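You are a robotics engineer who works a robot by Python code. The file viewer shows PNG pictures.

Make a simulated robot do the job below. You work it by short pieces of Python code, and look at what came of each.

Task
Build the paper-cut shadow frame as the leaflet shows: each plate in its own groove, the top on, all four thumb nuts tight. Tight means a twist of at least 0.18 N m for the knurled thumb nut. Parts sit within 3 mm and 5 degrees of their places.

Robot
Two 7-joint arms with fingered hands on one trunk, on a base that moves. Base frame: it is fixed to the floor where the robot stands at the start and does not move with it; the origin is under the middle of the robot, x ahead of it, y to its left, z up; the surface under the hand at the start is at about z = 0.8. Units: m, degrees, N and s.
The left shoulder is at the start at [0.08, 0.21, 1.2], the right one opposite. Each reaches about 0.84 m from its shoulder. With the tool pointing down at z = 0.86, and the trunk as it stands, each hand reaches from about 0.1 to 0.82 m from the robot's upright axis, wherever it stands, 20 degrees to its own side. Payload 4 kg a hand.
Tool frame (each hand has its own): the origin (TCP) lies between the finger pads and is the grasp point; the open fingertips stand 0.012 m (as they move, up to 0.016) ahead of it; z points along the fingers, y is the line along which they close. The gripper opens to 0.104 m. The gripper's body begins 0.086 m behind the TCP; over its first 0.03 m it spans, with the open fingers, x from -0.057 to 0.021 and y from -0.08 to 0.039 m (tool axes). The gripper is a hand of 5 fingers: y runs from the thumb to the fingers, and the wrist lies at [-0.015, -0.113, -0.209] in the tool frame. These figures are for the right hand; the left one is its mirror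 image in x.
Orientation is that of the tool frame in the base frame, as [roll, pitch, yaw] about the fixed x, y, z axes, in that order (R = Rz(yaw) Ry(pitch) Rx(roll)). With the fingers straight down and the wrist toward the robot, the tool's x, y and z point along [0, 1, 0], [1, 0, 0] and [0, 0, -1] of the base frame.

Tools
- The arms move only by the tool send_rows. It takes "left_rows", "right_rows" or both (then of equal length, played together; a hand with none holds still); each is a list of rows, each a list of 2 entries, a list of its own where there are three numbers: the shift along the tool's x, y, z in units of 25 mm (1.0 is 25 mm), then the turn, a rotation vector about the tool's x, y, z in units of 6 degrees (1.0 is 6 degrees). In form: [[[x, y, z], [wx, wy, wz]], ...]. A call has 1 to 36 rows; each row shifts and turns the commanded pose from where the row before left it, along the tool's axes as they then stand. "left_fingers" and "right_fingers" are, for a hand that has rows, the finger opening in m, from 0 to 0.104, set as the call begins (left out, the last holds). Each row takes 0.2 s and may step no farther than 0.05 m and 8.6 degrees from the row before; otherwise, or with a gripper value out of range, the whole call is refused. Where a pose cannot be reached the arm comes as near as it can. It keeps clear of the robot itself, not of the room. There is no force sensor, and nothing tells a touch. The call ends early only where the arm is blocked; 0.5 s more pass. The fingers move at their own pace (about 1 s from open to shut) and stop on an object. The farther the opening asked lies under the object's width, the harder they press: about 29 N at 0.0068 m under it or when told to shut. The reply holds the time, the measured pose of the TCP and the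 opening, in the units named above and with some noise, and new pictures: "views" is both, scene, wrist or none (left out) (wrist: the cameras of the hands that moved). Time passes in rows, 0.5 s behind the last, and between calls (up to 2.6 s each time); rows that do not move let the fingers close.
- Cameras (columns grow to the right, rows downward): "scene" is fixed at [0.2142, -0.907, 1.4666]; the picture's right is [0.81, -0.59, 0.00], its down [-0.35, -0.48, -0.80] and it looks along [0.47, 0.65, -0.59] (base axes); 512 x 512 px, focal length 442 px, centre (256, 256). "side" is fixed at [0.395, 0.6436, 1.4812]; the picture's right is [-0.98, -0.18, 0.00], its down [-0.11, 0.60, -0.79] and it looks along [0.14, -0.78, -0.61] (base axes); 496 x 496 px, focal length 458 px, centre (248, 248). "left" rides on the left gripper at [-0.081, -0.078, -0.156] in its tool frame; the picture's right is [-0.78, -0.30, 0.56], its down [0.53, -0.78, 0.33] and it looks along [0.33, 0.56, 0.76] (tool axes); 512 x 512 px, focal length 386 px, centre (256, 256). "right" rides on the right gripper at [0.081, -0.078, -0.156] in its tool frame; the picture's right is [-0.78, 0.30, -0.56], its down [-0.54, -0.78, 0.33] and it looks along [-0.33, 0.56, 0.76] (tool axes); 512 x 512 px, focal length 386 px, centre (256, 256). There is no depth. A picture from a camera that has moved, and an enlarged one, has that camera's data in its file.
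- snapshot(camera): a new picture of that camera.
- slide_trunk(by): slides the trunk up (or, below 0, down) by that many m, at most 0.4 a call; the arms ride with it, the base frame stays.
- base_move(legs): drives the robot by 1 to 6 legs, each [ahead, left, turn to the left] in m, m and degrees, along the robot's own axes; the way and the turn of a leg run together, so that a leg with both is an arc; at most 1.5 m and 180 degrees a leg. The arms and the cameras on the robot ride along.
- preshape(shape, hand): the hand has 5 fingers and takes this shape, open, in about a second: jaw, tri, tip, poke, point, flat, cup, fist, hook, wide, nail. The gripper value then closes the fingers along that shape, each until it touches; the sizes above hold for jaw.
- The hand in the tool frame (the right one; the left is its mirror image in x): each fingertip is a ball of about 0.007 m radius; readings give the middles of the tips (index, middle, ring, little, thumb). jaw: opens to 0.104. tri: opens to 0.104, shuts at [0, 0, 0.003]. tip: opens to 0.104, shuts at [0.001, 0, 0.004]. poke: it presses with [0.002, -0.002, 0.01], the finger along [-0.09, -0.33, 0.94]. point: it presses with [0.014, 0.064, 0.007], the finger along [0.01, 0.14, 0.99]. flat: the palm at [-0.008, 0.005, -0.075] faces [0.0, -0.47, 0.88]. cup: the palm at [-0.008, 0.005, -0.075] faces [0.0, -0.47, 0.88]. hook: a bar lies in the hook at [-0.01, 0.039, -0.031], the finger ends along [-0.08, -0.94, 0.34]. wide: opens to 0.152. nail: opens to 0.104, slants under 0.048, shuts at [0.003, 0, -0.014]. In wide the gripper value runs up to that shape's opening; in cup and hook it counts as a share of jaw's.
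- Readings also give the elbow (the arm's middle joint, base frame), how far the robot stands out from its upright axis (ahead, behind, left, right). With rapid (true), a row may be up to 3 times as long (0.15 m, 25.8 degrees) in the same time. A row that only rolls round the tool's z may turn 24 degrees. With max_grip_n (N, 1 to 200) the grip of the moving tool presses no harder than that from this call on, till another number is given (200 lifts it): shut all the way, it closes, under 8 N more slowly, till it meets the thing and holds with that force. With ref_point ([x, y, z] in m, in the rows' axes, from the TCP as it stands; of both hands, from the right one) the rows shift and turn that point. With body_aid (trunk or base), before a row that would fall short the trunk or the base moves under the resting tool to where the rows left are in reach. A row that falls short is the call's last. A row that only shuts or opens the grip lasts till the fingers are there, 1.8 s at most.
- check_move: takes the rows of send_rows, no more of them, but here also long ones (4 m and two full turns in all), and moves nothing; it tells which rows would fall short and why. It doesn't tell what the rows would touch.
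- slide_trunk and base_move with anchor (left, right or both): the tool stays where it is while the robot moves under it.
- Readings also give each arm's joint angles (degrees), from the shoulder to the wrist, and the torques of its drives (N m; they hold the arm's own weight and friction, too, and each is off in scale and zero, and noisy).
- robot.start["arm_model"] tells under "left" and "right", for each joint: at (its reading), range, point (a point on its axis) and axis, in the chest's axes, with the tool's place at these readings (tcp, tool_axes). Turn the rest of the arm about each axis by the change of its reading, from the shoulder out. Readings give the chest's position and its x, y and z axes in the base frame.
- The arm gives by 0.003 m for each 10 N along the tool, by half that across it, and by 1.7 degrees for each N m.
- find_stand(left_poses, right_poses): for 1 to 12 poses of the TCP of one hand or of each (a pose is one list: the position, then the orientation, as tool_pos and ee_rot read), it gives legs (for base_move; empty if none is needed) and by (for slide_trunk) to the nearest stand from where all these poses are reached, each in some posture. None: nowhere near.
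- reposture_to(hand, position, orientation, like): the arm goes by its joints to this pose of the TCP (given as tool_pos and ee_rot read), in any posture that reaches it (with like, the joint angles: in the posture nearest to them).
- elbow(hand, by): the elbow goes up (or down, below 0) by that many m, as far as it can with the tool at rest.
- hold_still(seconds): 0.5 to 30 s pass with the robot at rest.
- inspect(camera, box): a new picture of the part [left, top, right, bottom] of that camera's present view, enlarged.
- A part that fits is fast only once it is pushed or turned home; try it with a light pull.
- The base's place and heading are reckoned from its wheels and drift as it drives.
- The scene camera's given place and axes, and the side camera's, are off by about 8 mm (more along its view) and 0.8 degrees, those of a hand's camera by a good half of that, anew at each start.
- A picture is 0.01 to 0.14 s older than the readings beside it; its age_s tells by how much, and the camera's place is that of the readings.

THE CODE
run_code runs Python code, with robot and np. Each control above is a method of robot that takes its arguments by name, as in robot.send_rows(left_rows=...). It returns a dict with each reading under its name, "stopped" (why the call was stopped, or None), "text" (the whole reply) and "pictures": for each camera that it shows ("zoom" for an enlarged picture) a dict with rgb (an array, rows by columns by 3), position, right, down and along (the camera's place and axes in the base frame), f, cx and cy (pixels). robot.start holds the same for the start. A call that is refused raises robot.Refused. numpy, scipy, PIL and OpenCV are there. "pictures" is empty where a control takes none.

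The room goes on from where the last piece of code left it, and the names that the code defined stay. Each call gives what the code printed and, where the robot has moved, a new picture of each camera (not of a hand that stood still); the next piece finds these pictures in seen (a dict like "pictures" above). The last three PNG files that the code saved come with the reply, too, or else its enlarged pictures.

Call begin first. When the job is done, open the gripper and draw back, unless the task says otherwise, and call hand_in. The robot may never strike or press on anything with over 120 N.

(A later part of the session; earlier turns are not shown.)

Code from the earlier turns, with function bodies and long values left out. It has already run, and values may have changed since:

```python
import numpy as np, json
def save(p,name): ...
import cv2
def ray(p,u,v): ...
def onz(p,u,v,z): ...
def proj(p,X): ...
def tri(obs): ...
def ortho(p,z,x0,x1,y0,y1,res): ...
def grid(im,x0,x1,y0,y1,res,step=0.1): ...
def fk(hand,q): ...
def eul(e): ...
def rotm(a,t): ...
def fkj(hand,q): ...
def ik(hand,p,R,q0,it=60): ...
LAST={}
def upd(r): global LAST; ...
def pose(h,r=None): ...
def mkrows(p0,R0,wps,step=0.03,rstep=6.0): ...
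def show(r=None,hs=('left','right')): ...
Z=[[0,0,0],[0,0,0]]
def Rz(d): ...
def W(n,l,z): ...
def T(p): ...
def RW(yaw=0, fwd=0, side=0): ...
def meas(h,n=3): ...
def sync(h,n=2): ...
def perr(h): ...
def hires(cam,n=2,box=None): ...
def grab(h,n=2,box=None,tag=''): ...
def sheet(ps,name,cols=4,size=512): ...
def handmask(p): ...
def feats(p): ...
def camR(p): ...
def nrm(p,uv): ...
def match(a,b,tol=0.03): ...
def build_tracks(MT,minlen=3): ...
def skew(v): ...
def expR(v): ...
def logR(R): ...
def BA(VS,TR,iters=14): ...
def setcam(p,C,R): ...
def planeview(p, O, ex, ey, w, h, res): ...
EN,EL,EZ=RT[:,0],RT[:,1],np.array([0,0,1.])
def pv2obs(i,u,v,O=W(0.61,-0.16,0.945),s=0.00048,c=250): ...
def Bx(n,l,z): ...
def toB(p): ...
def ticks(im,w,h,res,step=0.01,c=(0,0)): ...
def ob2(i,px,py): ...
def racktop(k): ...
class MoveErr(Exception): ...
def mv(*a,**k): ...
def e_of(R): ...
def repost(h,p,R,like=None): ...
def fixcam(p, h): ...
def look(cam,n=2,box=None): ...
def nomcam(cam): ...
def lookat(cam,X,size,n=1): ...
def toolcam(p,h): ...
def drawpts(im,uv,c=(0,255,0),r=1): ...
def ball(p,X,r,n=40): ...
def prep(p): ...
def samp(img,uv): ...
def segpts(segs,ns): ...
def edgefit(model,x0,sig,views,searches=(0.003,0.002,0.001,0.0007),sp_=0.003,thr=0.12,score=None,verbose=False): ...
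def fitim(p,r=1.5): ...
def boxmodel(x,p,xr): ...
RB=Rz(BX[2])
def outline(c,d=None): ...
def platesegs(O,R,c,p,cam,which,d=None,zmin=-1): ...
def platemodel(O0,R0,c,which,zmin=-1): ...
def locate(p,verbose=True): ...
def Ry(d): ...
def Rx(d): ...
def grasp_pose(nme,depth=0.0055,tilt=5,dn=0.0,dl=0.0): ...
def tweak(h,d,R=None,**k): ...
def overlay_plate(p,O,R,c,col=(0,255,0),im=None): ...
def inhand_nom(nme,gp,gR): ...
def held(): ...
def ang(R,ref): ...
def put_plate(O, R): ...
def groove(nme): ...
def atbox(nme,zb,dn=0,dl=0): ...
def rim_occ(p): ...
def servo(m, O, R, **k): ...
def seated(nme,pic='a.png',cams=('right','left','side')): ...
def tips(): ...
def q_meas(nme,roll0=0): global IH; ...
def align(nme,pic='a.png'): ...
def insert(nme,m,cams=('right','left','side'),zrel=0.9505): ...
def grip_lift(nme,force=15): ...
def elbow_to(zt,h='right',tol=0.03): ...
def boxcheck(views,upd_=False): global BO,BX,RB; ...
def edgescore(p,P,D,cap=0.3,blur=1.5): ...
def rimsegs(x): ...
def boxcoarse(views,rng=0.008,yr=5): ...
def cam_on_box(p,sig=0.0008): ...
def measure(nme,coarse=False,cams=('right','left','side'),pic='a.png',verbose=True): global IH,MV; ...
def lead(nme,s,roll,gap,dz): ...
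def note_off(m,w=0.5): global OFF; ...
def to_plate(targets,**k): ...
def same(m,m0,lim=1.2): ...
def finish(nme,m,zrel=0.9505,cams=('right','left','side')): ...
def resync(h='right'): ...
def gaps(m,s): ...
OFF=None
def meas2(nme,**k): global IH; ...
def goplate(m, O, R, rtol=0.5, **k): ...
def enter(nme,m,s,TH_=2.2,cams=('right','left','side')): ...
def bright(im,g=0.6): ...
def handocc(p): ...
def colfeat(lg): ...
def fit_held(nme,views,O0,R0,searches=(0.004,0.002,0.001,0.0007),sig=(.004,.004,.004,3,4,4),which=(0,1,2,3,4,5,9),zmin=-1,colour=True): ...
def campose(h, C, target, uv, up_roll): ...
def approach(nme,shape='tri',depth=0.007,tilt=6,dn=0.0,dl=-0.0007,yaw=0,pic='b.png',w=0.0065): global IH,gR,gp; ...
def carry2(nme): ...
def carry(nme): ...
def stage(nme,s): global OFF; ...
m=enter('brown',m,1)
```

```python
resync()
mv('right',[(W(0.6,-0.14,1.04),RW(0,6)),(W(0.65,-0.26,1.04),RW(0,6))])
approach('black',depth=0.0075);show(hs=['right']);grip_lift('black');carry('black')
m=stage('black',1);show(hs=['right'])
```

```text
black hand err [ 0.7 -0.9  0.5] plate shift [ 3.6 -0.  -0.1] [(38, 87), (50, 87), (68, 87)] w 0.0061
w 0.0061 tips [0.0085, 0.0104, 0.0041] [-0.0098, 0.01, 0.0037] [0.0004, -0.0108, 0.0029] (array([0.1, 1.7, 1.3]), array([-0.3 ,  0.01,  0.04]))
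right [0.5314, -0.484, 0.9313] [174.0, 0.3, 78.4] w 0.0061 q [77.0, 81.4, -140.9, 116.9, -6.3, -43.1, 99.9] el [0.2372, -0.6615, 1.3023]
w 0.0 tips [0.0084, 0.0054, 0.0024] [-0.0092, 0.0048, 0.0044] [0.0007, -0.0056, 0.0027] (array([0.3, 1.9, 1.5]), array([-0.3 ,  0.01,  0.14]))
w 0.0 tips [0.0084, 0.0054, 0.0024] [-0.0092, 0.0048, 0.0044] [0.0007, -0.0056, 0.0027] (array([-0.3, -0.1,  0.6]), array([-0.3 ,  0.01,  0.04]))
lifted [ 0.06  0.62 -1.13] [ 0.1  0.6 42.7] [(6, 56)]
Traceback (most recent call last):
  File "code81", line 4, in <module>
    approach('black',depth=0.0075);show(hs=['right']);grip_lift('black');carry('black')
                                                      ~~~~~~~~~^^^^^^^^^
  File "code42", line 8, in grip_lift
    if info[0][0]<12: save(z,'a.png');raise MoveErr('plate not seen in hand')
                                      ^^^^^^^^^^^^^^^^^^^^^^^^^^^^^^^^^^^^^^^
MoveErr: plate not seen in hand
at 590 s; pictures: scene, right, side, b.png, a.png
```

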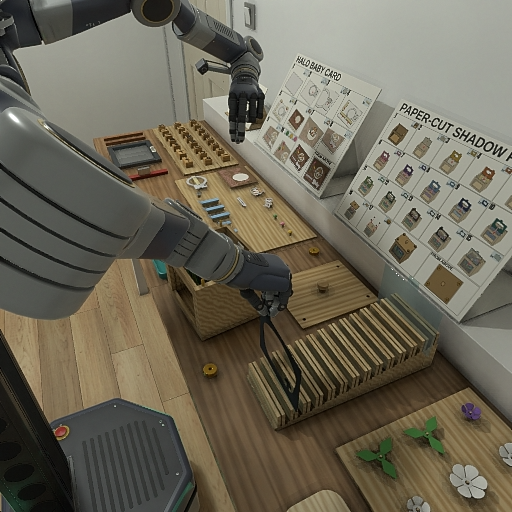

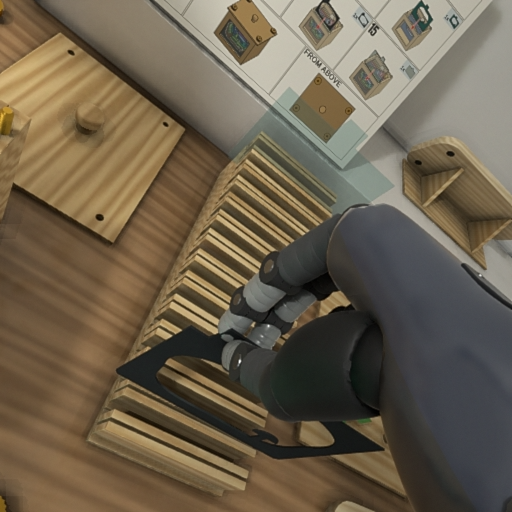

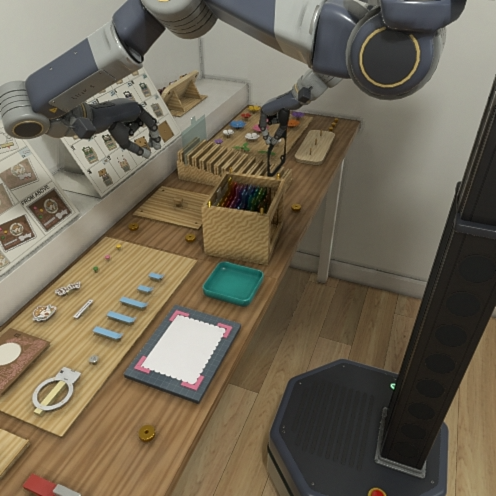

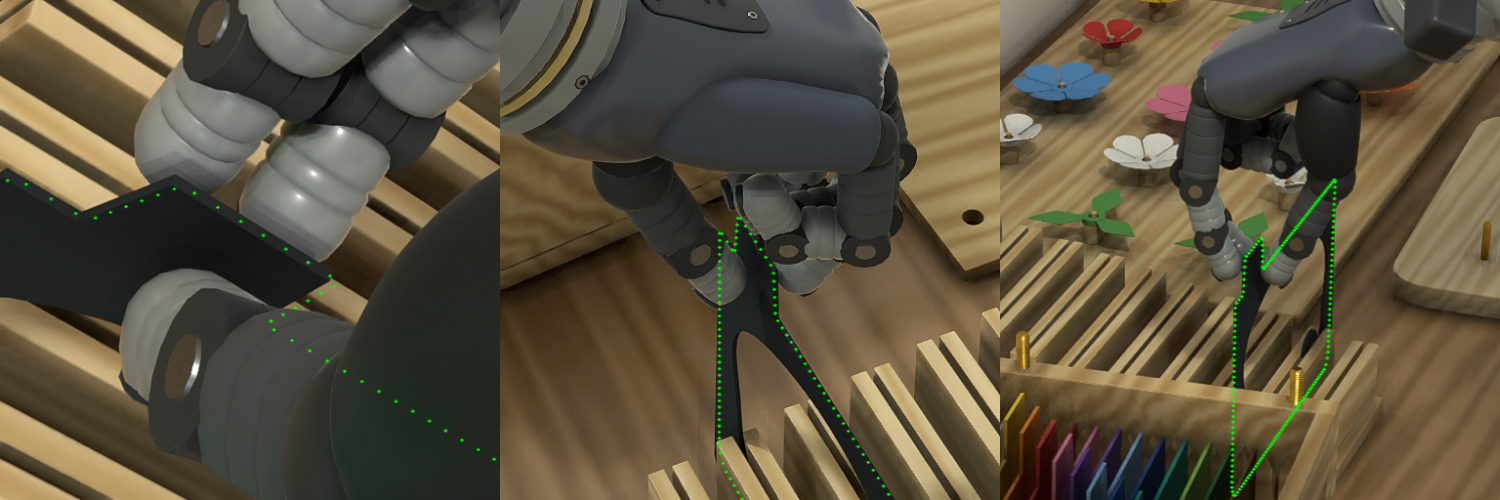

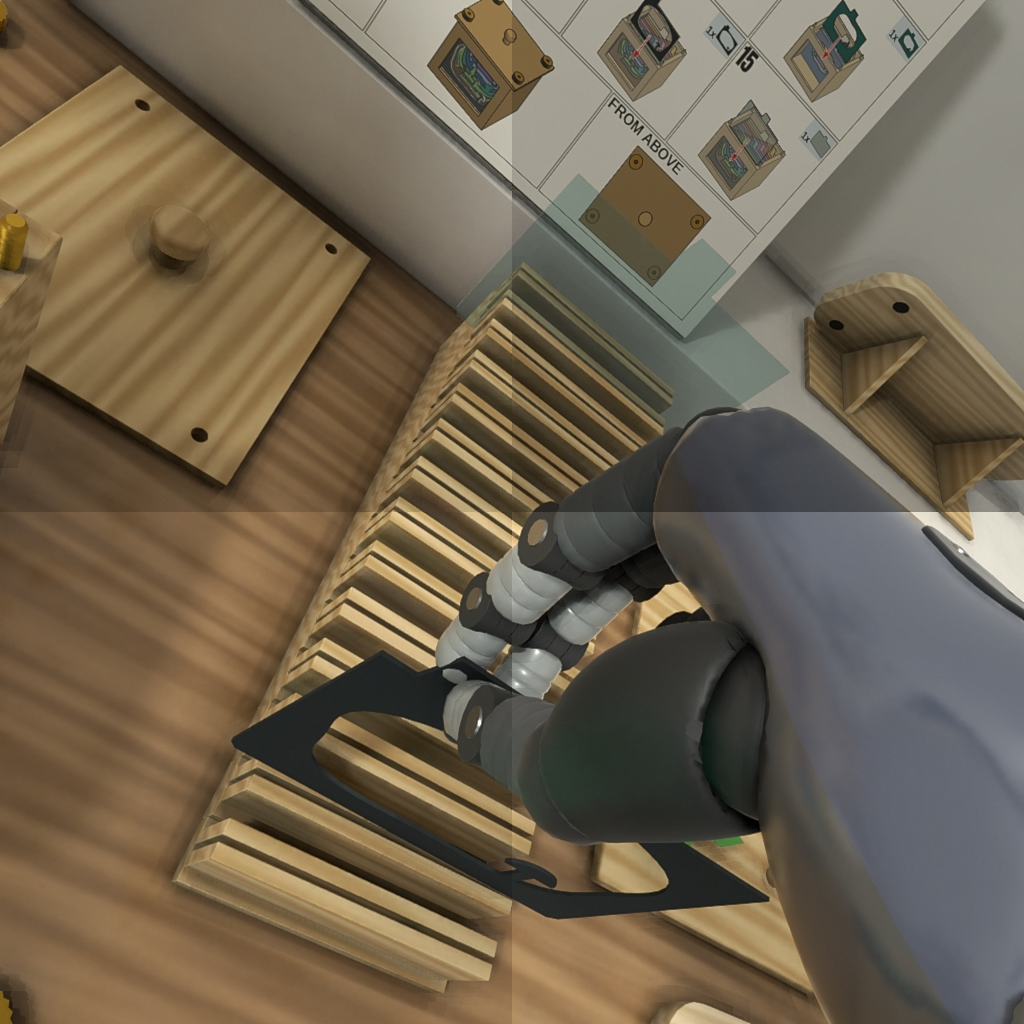

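```python
carry('black')
m=stage('black',1);show(hs=['right'])
```

```text
right [0.5112, -0.2073, 1.0953] [173.5, 0.3, 84.5] w 0.0 q [6.2, 89.0, -102.5, 132.6, 43.6, -104.9, 119.8] el [0.5218, -0.4657, 1.3301]
black: dn 1.5 -2.3 gap -1.4 3.4 z-rim 40.2 36.6 top dn -1.5 ang [ 1.36 -0.58 -1.46] ih [-49.5  -1.9  16.3] [ 1.54  5.88 -1.23] [117, 137, 86] cam [ 0.4 -0.3 -0.4] [0.6 0.1 0.4] [ 0.  -0.1 -0.1]
black: dn 3.0 1.5 gap 3.8 -1.6 z-rim 5.6 12.8 top dn 0.4 ang [-2.76 -1.01 -0.52] ih [-49.7  -2.3  15.6] [ 1.18  5.08 -1.9 ] [111, 133, 85] cam [ 0.2 -0.1 -0.1] [ 0.7 -0.3  0.2] [-0.1  0.1  0.1]
black: dn -0.7 -0.5 gap 2.6 -0.5 z-rim 5.7 11.6 top dn -0.7 ang [-2.24 -0.04  0.04] ih [-49.7  -2.3  15.3] [ 1.18  5.07 -1.87] [114, 134, 88] cam [ 0.2 -0.1 -0.1] [ 0.7 -0.3  0.1] [-0.1  0.1  0.1]
right [0.5109, -0.2041, 1.061] [175.0, 3.5, 86.6] w 0.0 q [2.8, 89.7, -110.7, 128.9, 42.2, -99.6, 121.3] el [0.5249, -0.4468, 1.3388]
at 602 s; pictures: scene, right, side, a.png
```

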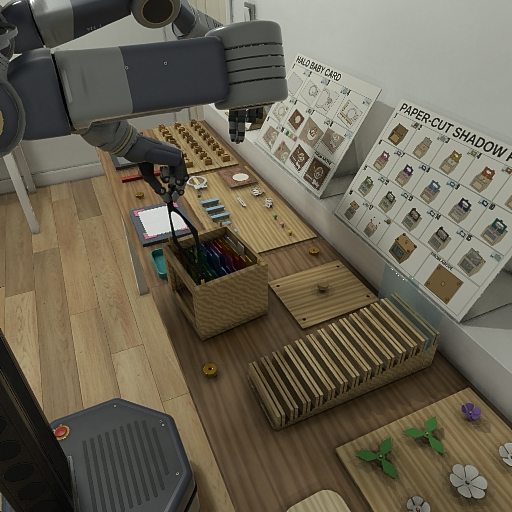

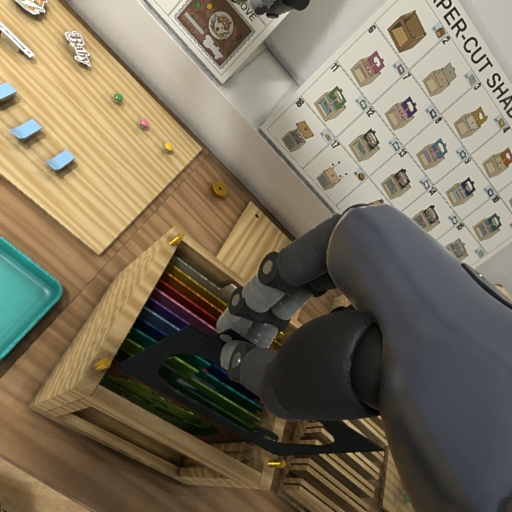

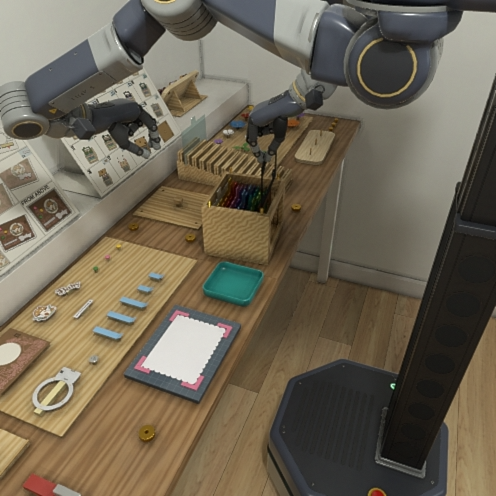

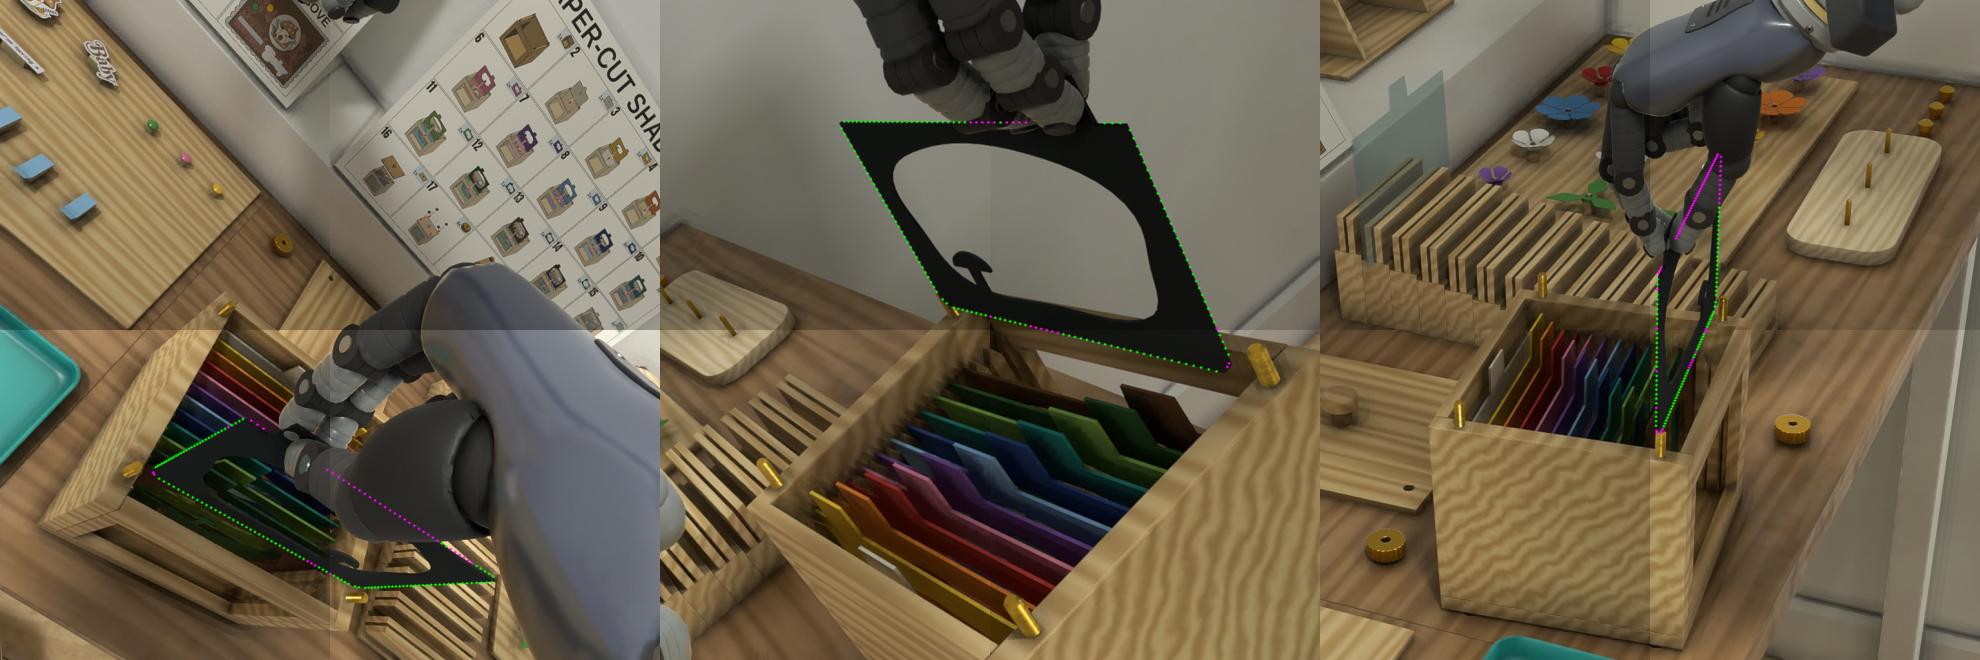

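```python
m=enter('black',m,1);finish('black',m)
```

```text
black: dn -0.5 0.4 gap -0.1 2.2 z-rim -3.4 1.1 top dn 0.4 ang [-1.76  0.28  0.33] ih [-49.7  -1.9  16.3] [ 1.68  5.34 -1.6 ] [117, 132, 79] cam [ 0.2 -0.1  0. ] [ 0.7 -0.   0.4] [-0.2  0.1  0.1]
black: dn -0.4 0.4 gap 0.2 1.9 z-rim -8.4 -3.4 top dn 0.4 ang [-1.92  0.22  0.31] ih [-49.8  -1.9  16. ] [ 1.51  5.31 -1.62] [112, 128, 80] cam [ 0.4 -0.1 -0.2] [ 0.7 -0.   0.4] [-0.1  0.   0. ]
black: dn -0.6 0.4 gap 1.4 0.6 z-rim -12.6 -12.9 top dn 0.3 ang [0.08 0.23 0.37] ih [-49.8  -1.9  16.4] [ 1.73  5.3  -1.6 ] [119, 124, 87] cam [ 0.4 -0.2 -0.2] [0.7 0.  0.4] [-0. -0. -0.]
black: dn 0.9 -0.6 gap 1.9 0.1 z-rim -28.6 -28.8 top dn -0.8 ang [ 0.05 -0.54 -0.58] ih [-50.5  -2.6  16.4] [ 1.68  4.57 -2.54] [115, 102, 64] cam [ 0.4 -0.1 -0.3] [ 0.6 -0.1  0.4] [-0. -0. -0.]
black: dn 0.9 -0.6 gap 1.9 0.1 z-rim -28.6 -28.8 top dn -0.8 ang [ 0.05 -0.54 -0.58] ih [-50.5  -2.6  16.4] [ 1.68  4.57 -2.55] [114, 104, 65] cam [ 0.3 -0.2 -0.3] [ 0.6 -0.1  0.4] [-0. -0. -0.]
black: dn 1.1 -0.4 gap 1.9 0.1 z-rim -41.2 -40.7 top dn -0.6 ang [-0.19 -0.51 -0.57] ih [-50.7  -3.1  16.1] [ 1.25  4.28 -3.12] [74, 71, 26] cam [ 0.4  0.  -0.4] [ 0.7 -0.1  0.3] [ 0.1 -0.1 -0.1]
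black: dn 1.1 -0.4 gap 1.9 0.1 z-rim -41.3 -40.7 top dn -0.6 ang [-0.2  -0.52 -0.57] ih [-50.6  -3.1  16.1] [ 1.23  4.28 -3.12] [74, 72, 25] cam [ 0.4  0.  -0.4] [ 0.7 -0.1  0.3] [ 0.1 -0.1 -0.1]
black seated: d [-0.4 -0.2 -0.9] ang [-0.01  0.17 -0.72] [(46, 84), (45, 85), (27, 84)]
box shift [-0.  -0.1  0. ] yaw 0.02 [(238, 346)]
at 616 s; pictures: scene, right, side, a.png
```

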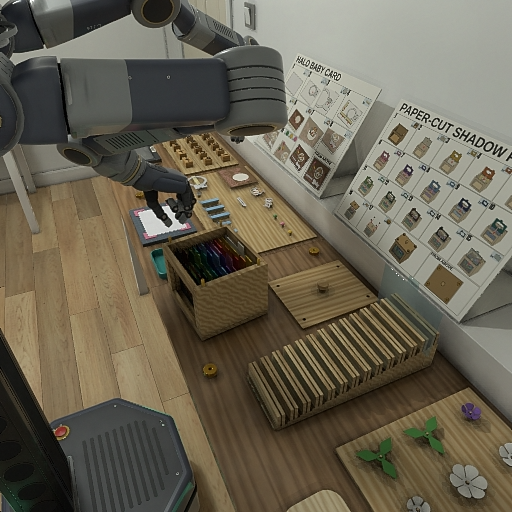

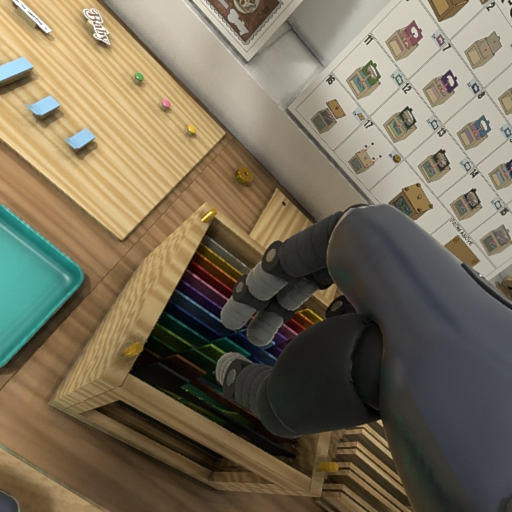

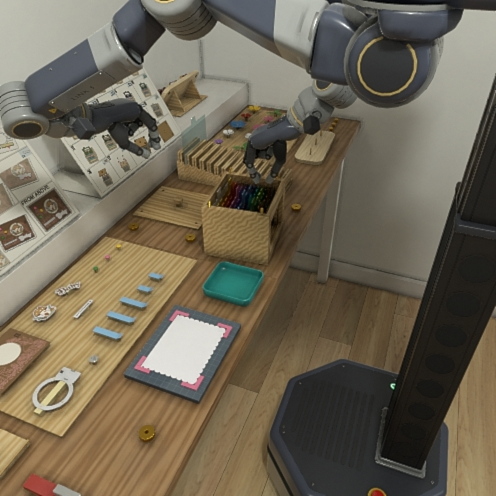

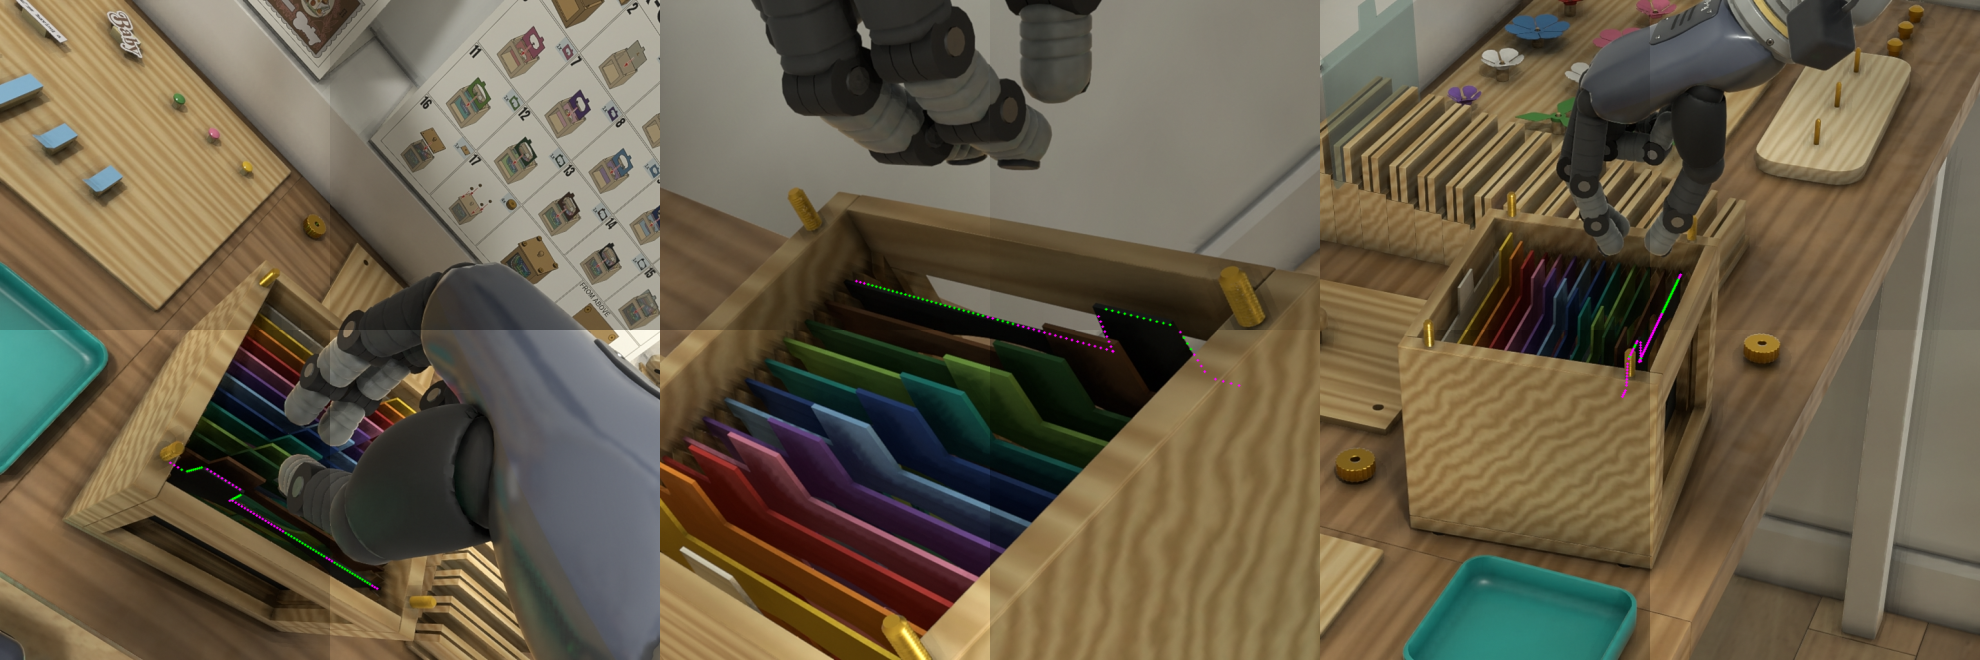

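```python
resync()
mv('right',[(W(0.6,-0.14,1.04),RW(0,6)),(W(0.68,-0.26,1.04),RW(0,6))])
approach('clear',depth=0.0078);show(hs=['right'])
```

```text
clear hand err [-0.3 -1.6  0.9] plate shift [ 1.9 -0.2 -0.4] [(40, 87), (83, 87), (56, 87)] w 0.0056
w 0.0056 tips [0.0085, 0.0101, 0.0042] [-0.0091, 0.0099, 0.0036] [0.0001, -0.0114, 0.002] (array([ 0.7, -0.2,  0.4]), array([-0.  , -0.  , -0.06]))
right [0.7756, -0.5866, 0.9727] [174.0, 0.0, 78.3] w 0.0056 q [46.7, 87.3, -123.4, 66.4, 65.0, -20.7, 48.7] el [0.3854, -0.6191, 1.3292]
at 623 s; pictures: scene, right, side, b.png
```

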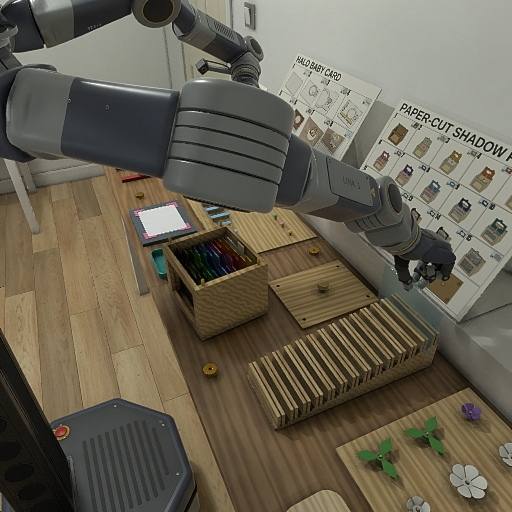

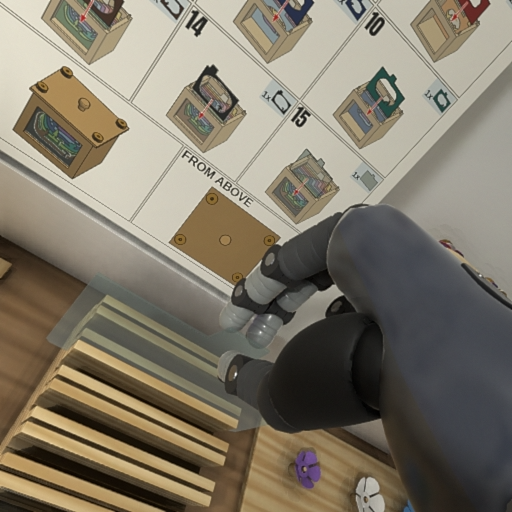

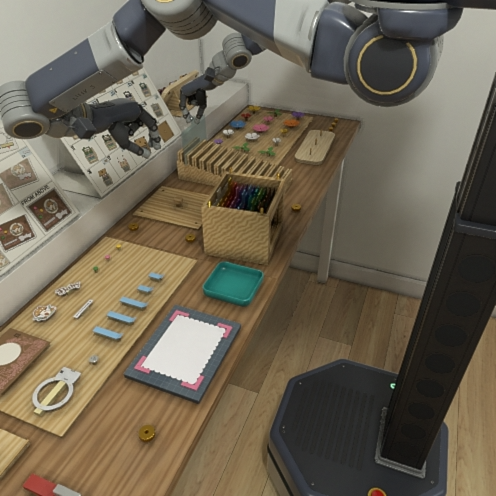

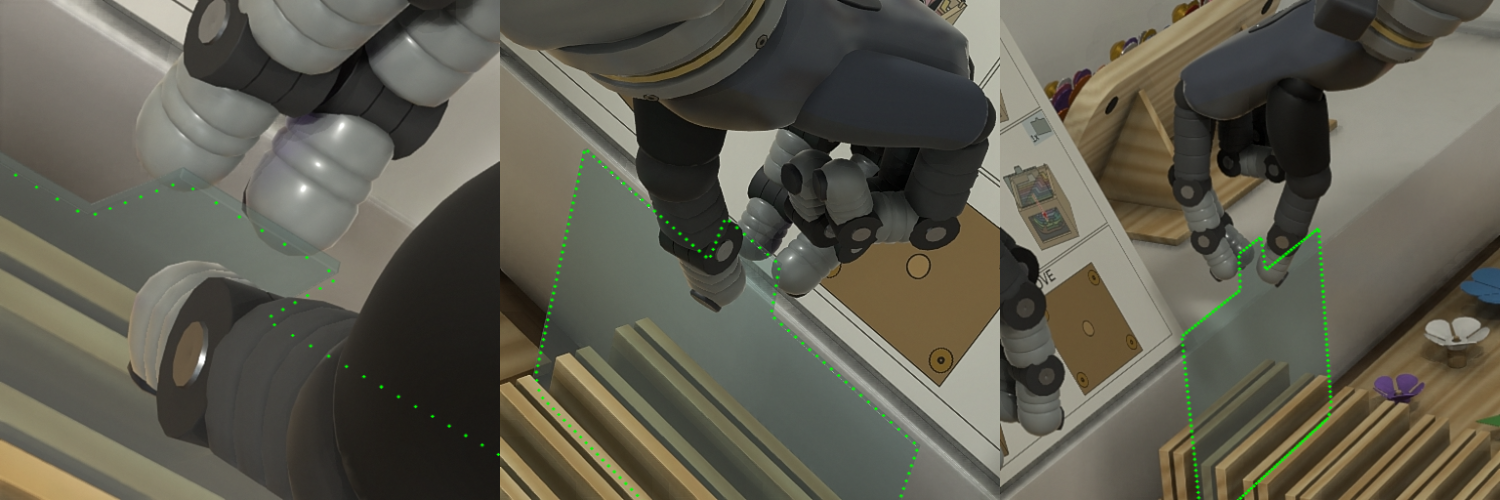

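```python
import inspect as _i
upd(robot.send_rows(right_rows=[Z]*4,right_fingers=0.0,max_grip_n=15));tips()
tweak('right',EZ*0.040,step=0.004,pad=1);tips()
carry('clear')
_fit_opaque=fit_held
def fit_held(nme,views,O0,R0,**k):
    if nme!='clear': return _fit_opaque(nme,views,O0,R0,**k)
    for p in views:
        if 'tint' not in p:
            handocc(p);prep(p);im=cv2.GaussianBlur(np.asarray(p['rgb']).astype(np.float32),(0,0),0.8);L=np.log(im+8)
            p['tint']=1;p['lg']=np.dstack([(0.5*(L[...,1]+L[...,2])-L[...,0])*9,p['lg'].mean(2)*0.35,np.zeros_like(L[...,0])]).astype(np.float32)
    return _fit_opaque(nme,views,O0,R0,**k)
m=measure('clear',coarse=True,cams=('right','left','side','scene'));sheet([fitim(p) for p in MV],'a.png',2,900)
```

```text
w 0.0 tips [0.0105, 0.0057, 0.0038] [-0.0093, 0.0059, 0.0022] [0.0002, -0.0049, 0.0027] (array([ 0.9, -0.4,  0.8]), array([-0.  , -0.  , -0.06]))
w 0.0 tips [0.0077, 0.0056, 0.0039] [-0.0093, 0.0059, 0.0022] [-0.001, -0.0044, 0.0029] (array([ 0.2, -1.6, -0.1]), array([-0.  , -0.1 , -0.06]))
right [0.4966, -0.2578, 1.0947] [173.4, 0.1, 84.6] w 0.0 q [23.3, 69.7, -99.7, 141.6, 26.1, -113.1, 99.7] el [0.4614, -0.5321, 1.2349]
clear: dn -1.2 4.9 gap 3.1 -0.9 z-rim 41.5 41.6 top dn 1.3 ang [-0.04 -0.26  2.33] ih [-0.1  0.4 13.3] [0.19 6.31 2.52] [80, 134, 111, 83] cam [ 0.4 -0.1 -0.3] [0.7 0.1 0.3] [ 0.1 -0.  -0.2] [ 0.3 -0.1 -0.2]
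at 636 s; pictures: scene, right, side, a.png
```

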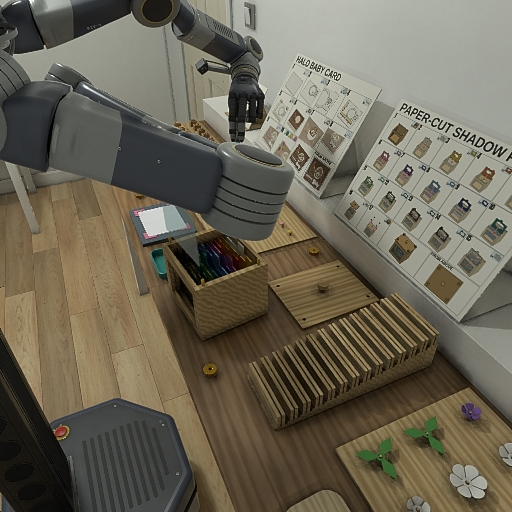

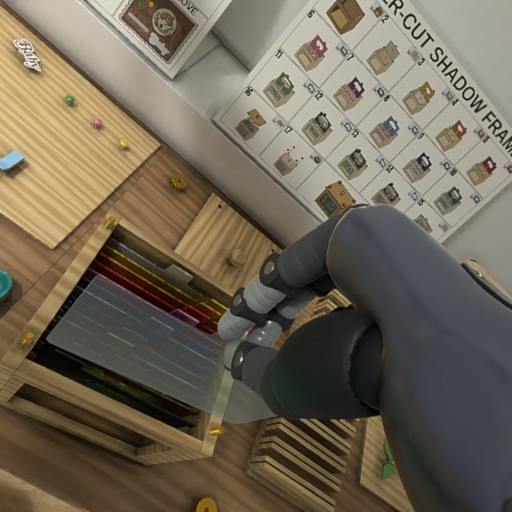

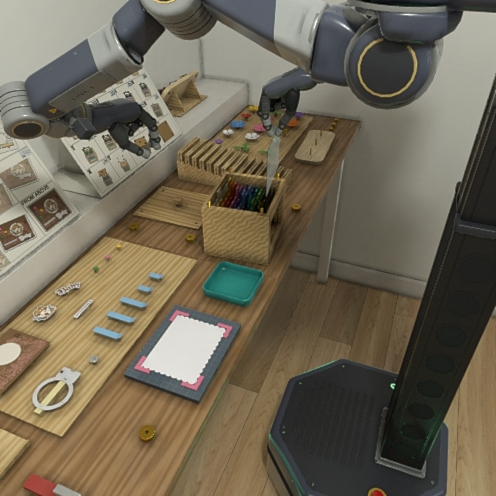

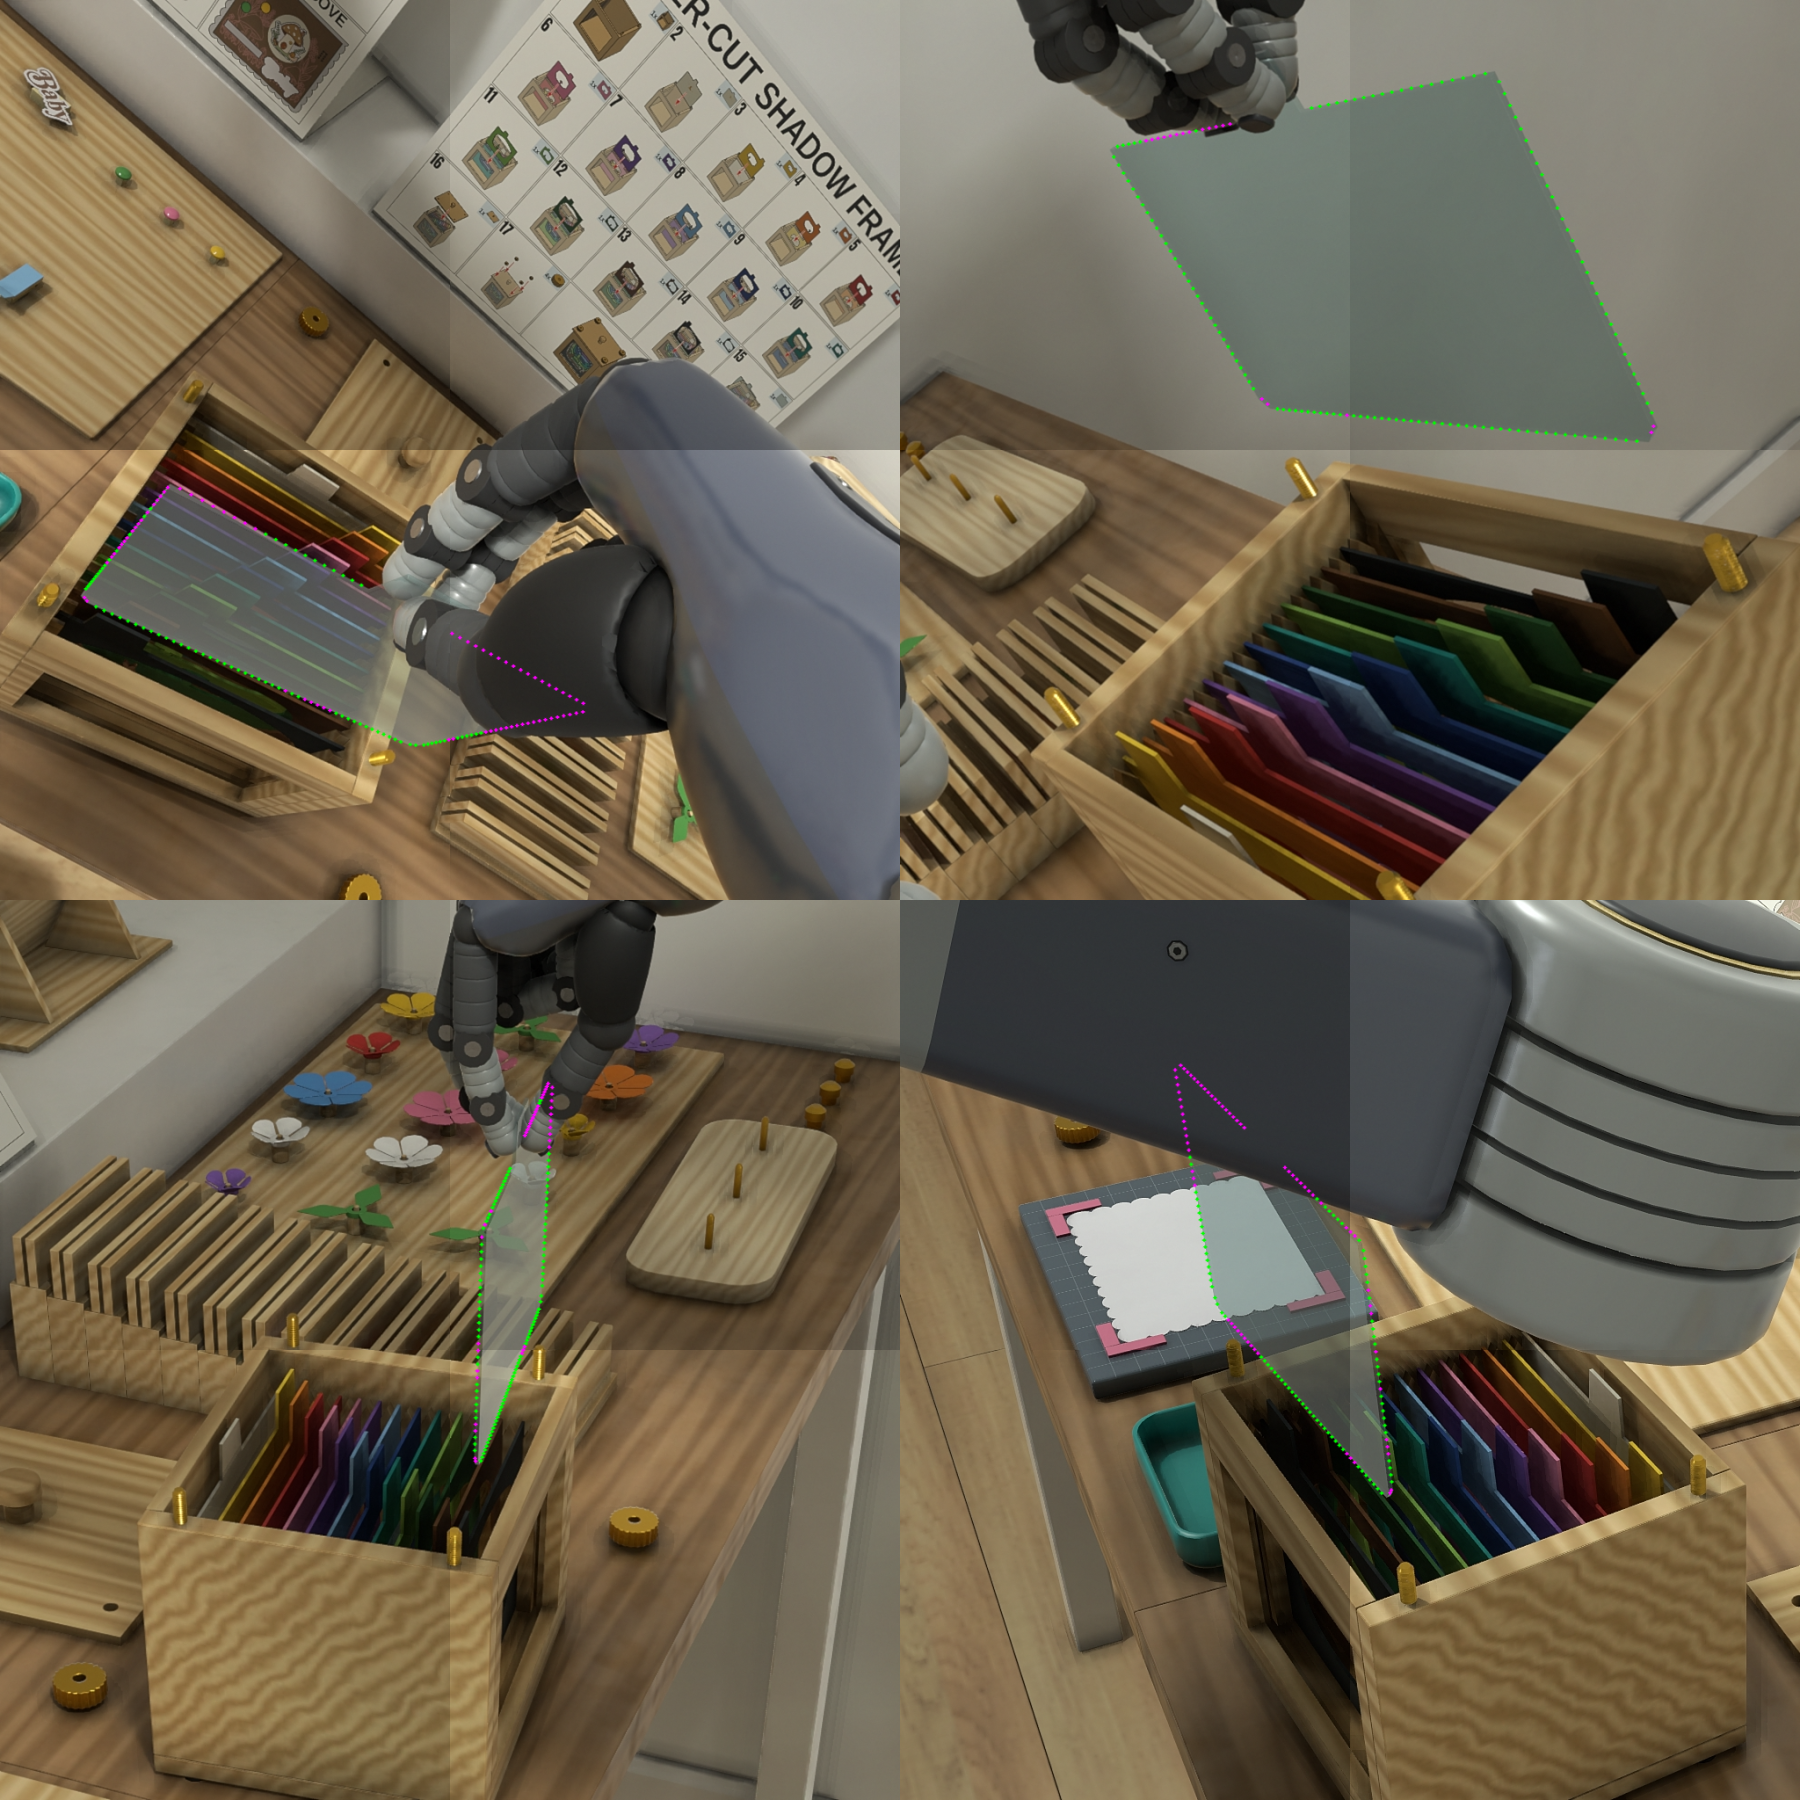

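```python
m=stage('clear',-1);show(hs=['right'])
m=enter('clear',m,-1)
```

```text
clear: dn -1.3 4.8 gap 2.9 -0.8 z-rim 41.5 41.6 top dn 1.4 ang [-0.02 -0.19  2.33] ih [-0.1  0.5 13.3] [0.22 6.39 2.52] [91, 132, 108] cam [ 0.4 -0.1 -0.4] [0.7 0.1 0.3] [ 0.1 -0.  -0.1]
clear: dn 0.0 0.5 gap -1.1 3.3 z-rim 12.0 5.4 top dn 0.0 ang [ 2.53 -0.13  0.16] ih [-0.2  0.4 13.3] [0.25 6.23 2.52] [97, 119, 111] cam [ 0.5 -0.2 -0.3] [0.7 0.2 0.4] [ 0.1 -0.1 -0.1]
right [0.4946, -0.2589, 1.0617] [173.8, -2.5, 82.5] w 0.0 q [26.2, 70.3, -111.4, 140.1, 19.5, -106.2, 107.9] el [0.4566, -0.5447, 1.2321]
clear: dn -0.7 0.6 gap 2.5 -0.4 z-rim 2.5 -1.6 top dn -1.0 ang [ 1.57 -0.51  0.48] ih [-0.3  0.1 13.5] [-0.7   5.8   2.94] [101, 109, 99] cam [ 0.5 -0.2 -0.3] [0.7 0.2 0.3] [ 0.1 -0.1 -0.1]
clear: dn -0.7 0.6 gap 2.5 -0.4 z-rim 2.5 -1.6 top dn -1.0 ang [ 1.57 -0.51  0.48] ih [-0.3  0.1 13.5] [-0.69  5.79  2.94] [99, 110, 103] cam [ 0.5 -0.2 -0.2] [0.7 0.2 0.4] [ 0.1 -0.1 -0.1]
clear: dn -1.2 2.6 gap 1.4 0.7 z-rim -3.4 -9.0 top dn -0.5 ang [ 2.15 -0.67  1.43] ih [ 0.1 -0.1 13.5] [-0.06  5.7   3.87] [75, 114, 98] cam [ 0.5 -0.3 -0.3] [0.7 0.1 0.4] [ 0.1 -0.1 -0.1]
clear: dn -1.2 2.6 gap 1.4 0.7 z-rim -3.4 -9.0 top dn -0.5 ang [ 2.17 -0.68  1.43] ih [ 0.1 -0.1 13.5] [-0.04  5.69  3.87] [71, 112, 98] cam [ 0.4 -0.3 -0.3] [0.7 0.1 0.4] [ 0.1 -0.1 -0.1]
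clear: dn 0.8 0.6 gap 1.8 0.3 z-rim -13.7 -11.1 top dn -0.8 ang [-0.98 -0.78 -0.06] ih [ 0.6 -0.  13. ] [-0.8   5.15  3.32] [67, 106, 31] cam [ 0.3 -0.2 -0.2] [0.7 0.1 0.4] [ 0.2 -0.2 -0.1]
clear: dn 0.7 0.6 gap 1.8 0.2 z-rim -13.7 -11.1 top dn -0.8 ang [-0.99 -0.78 -0.06] ih [ 0.6 -0.1 13. ] [-0.81  5.16  3.32] [68, 108, 36] cam [ 0.3 -0.2 -0.2] [0.7 0.1 0.3] [ 0.2 -0.2 -0.2]
clear: dn 1.3 0.8 gap 1.7 0.3 z-rim -14.1 -12.7 top dn 0.2 ang [-0.52 -0.47 -0.19] ih [ 0.6 -0.1 12.9] [-1.04  5.2   3.2 ] [62, 111, 41] cam [ 0.4 -0.1 -0.3] [0.7 0.2 0.3] [ 0.2 -0.2 -0.1]
clear: dn 0.5 -0.7 gap 1.7 0.3 z-rim -28.2 -27.7 top dn -0.9 ang [-0.18 -0.44 -0.46] ih [ 0.6  0.  13.1] [-1.43  4.91  2.99] [47, 98, 42] cam [ 0.3 -0.2 -0.2] [0.8 0.3 0.4] [-0. -0. -0.]
clear: dn 1.4 -0.2 gap 0.0 2.0 z-rim -41.7 -41.7 top dn -1.0 ang [ 0.02 -0.88 -0.61] ih [ 0.5  0.1 13.1] [-1.22  4.42  2.83] [37, 76, 41] cam [ 0.4 -0.2 -0.1] [0.7 0.3 0.3] [-0.   0.  -0.1]
at 646 s; pictures: scene, right, side, a.png
```

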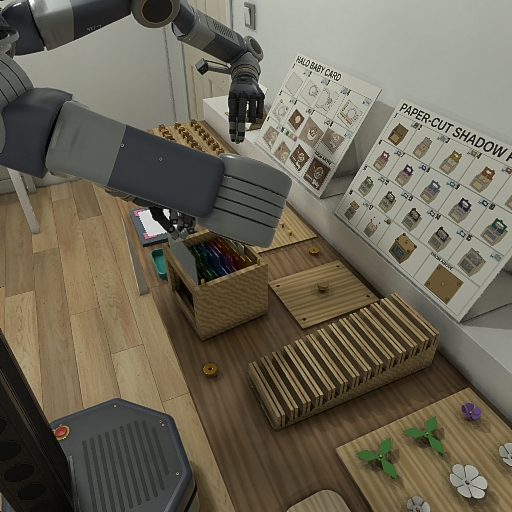

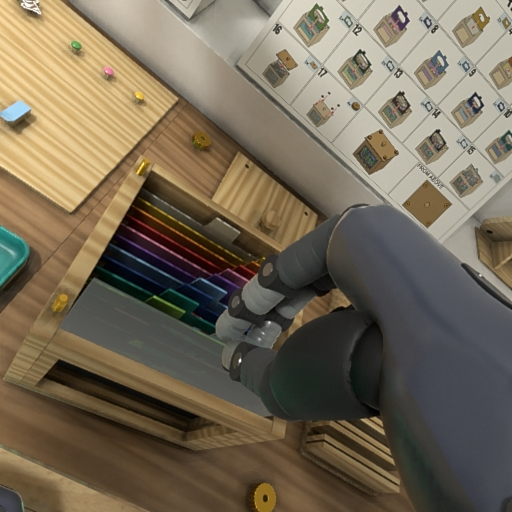

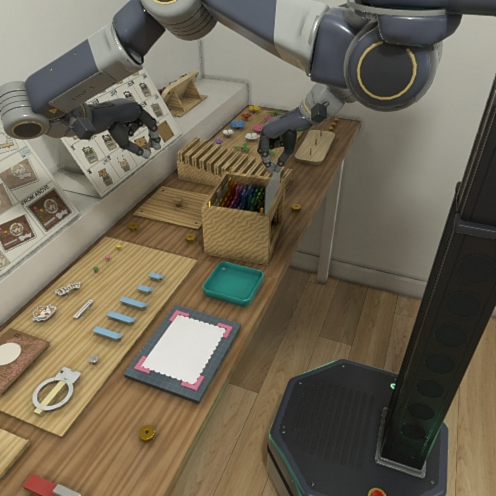

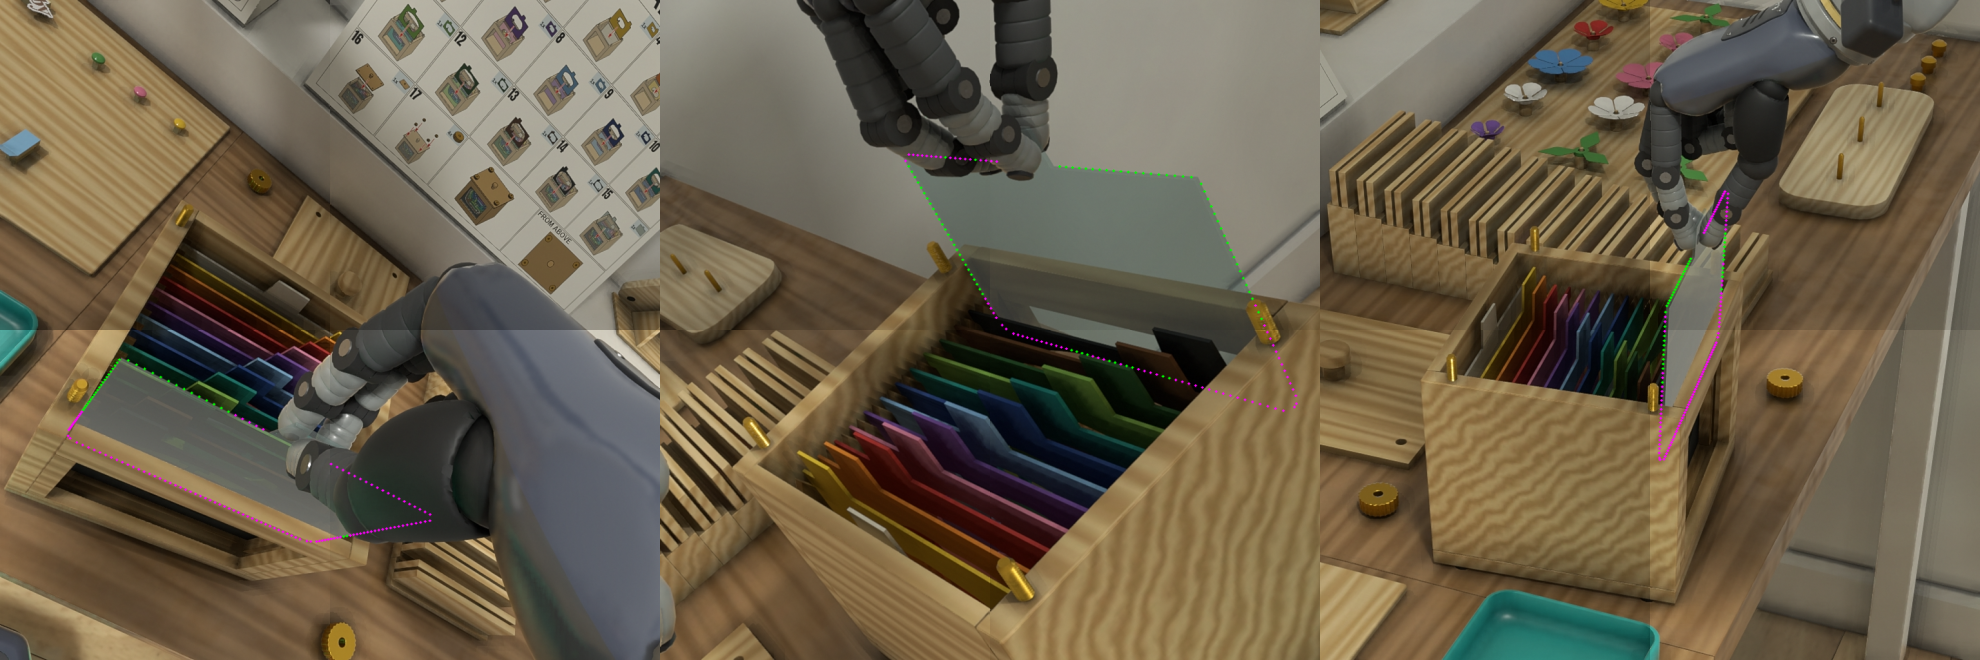

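```python
print(m if not isinstance(m,dict) else {k:(v if not hasattr(v,'shape') or v.size<20 else v.shape) for k,v in m.items() if k not in('p','pics','views')})
print(pose('right'))
```

```text
{'O': array([ 0.4958, -0.2551,  0.9986]), 'R': array([[ 0.9948,  0.1012, -0.0153],
       [-0.1012,  0.9949,  0.0012],
       [ 0.0153,  0.0003,  0.9999]]), 'tool': (array([ 0.4944, -0.2556,  1.0116]), array([[ 0.1489,  0.9843,  0.0944],
       [ 0.9886, -0.1505,  0.0102],
       [ 0.0243,  0.0918, -0.9955]])), 'bl': array([-0.0637,  0.076 ,  0.8937]), 'br': array([-0.0653, -0.074 ,  0.8936]), 'ang': array([ 0.02, -0.88, -0.61]), 'info': [(37, 152), (76, 152), (41, 152)], 'ih': array([-1.22,  4.42,  2.83]), 'inl': 154}
(array([ 0.4952, -0.2559,  1.0115]), array([[ 0.1478,  0.9846,  0.0932],
       [ 0.9887, -0.1494,  0.0107],
       [ 0.0244,  0.0906, -0.9956]]))
at 646 s; pictures: none, as the robot has not moved
```

```python
tweak('right',RB[:,0]*0.0006,step=0.005,pad=0)
x=finish('clear',m)
print(x)
```

```text
clear seated: d [0.7 0.7 1.3] ang [0.1  0.03 0.03] [(21, 85), (52, 85), (4, 85)]
box shift [-0.   0.1  0. ] yaw -0.02 [(269, 346)]
[0.0007 0.0007 0.0013 0.1012 0.0299 0.0254]
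at 654 s; pictures: scene, right, side, a.png
```

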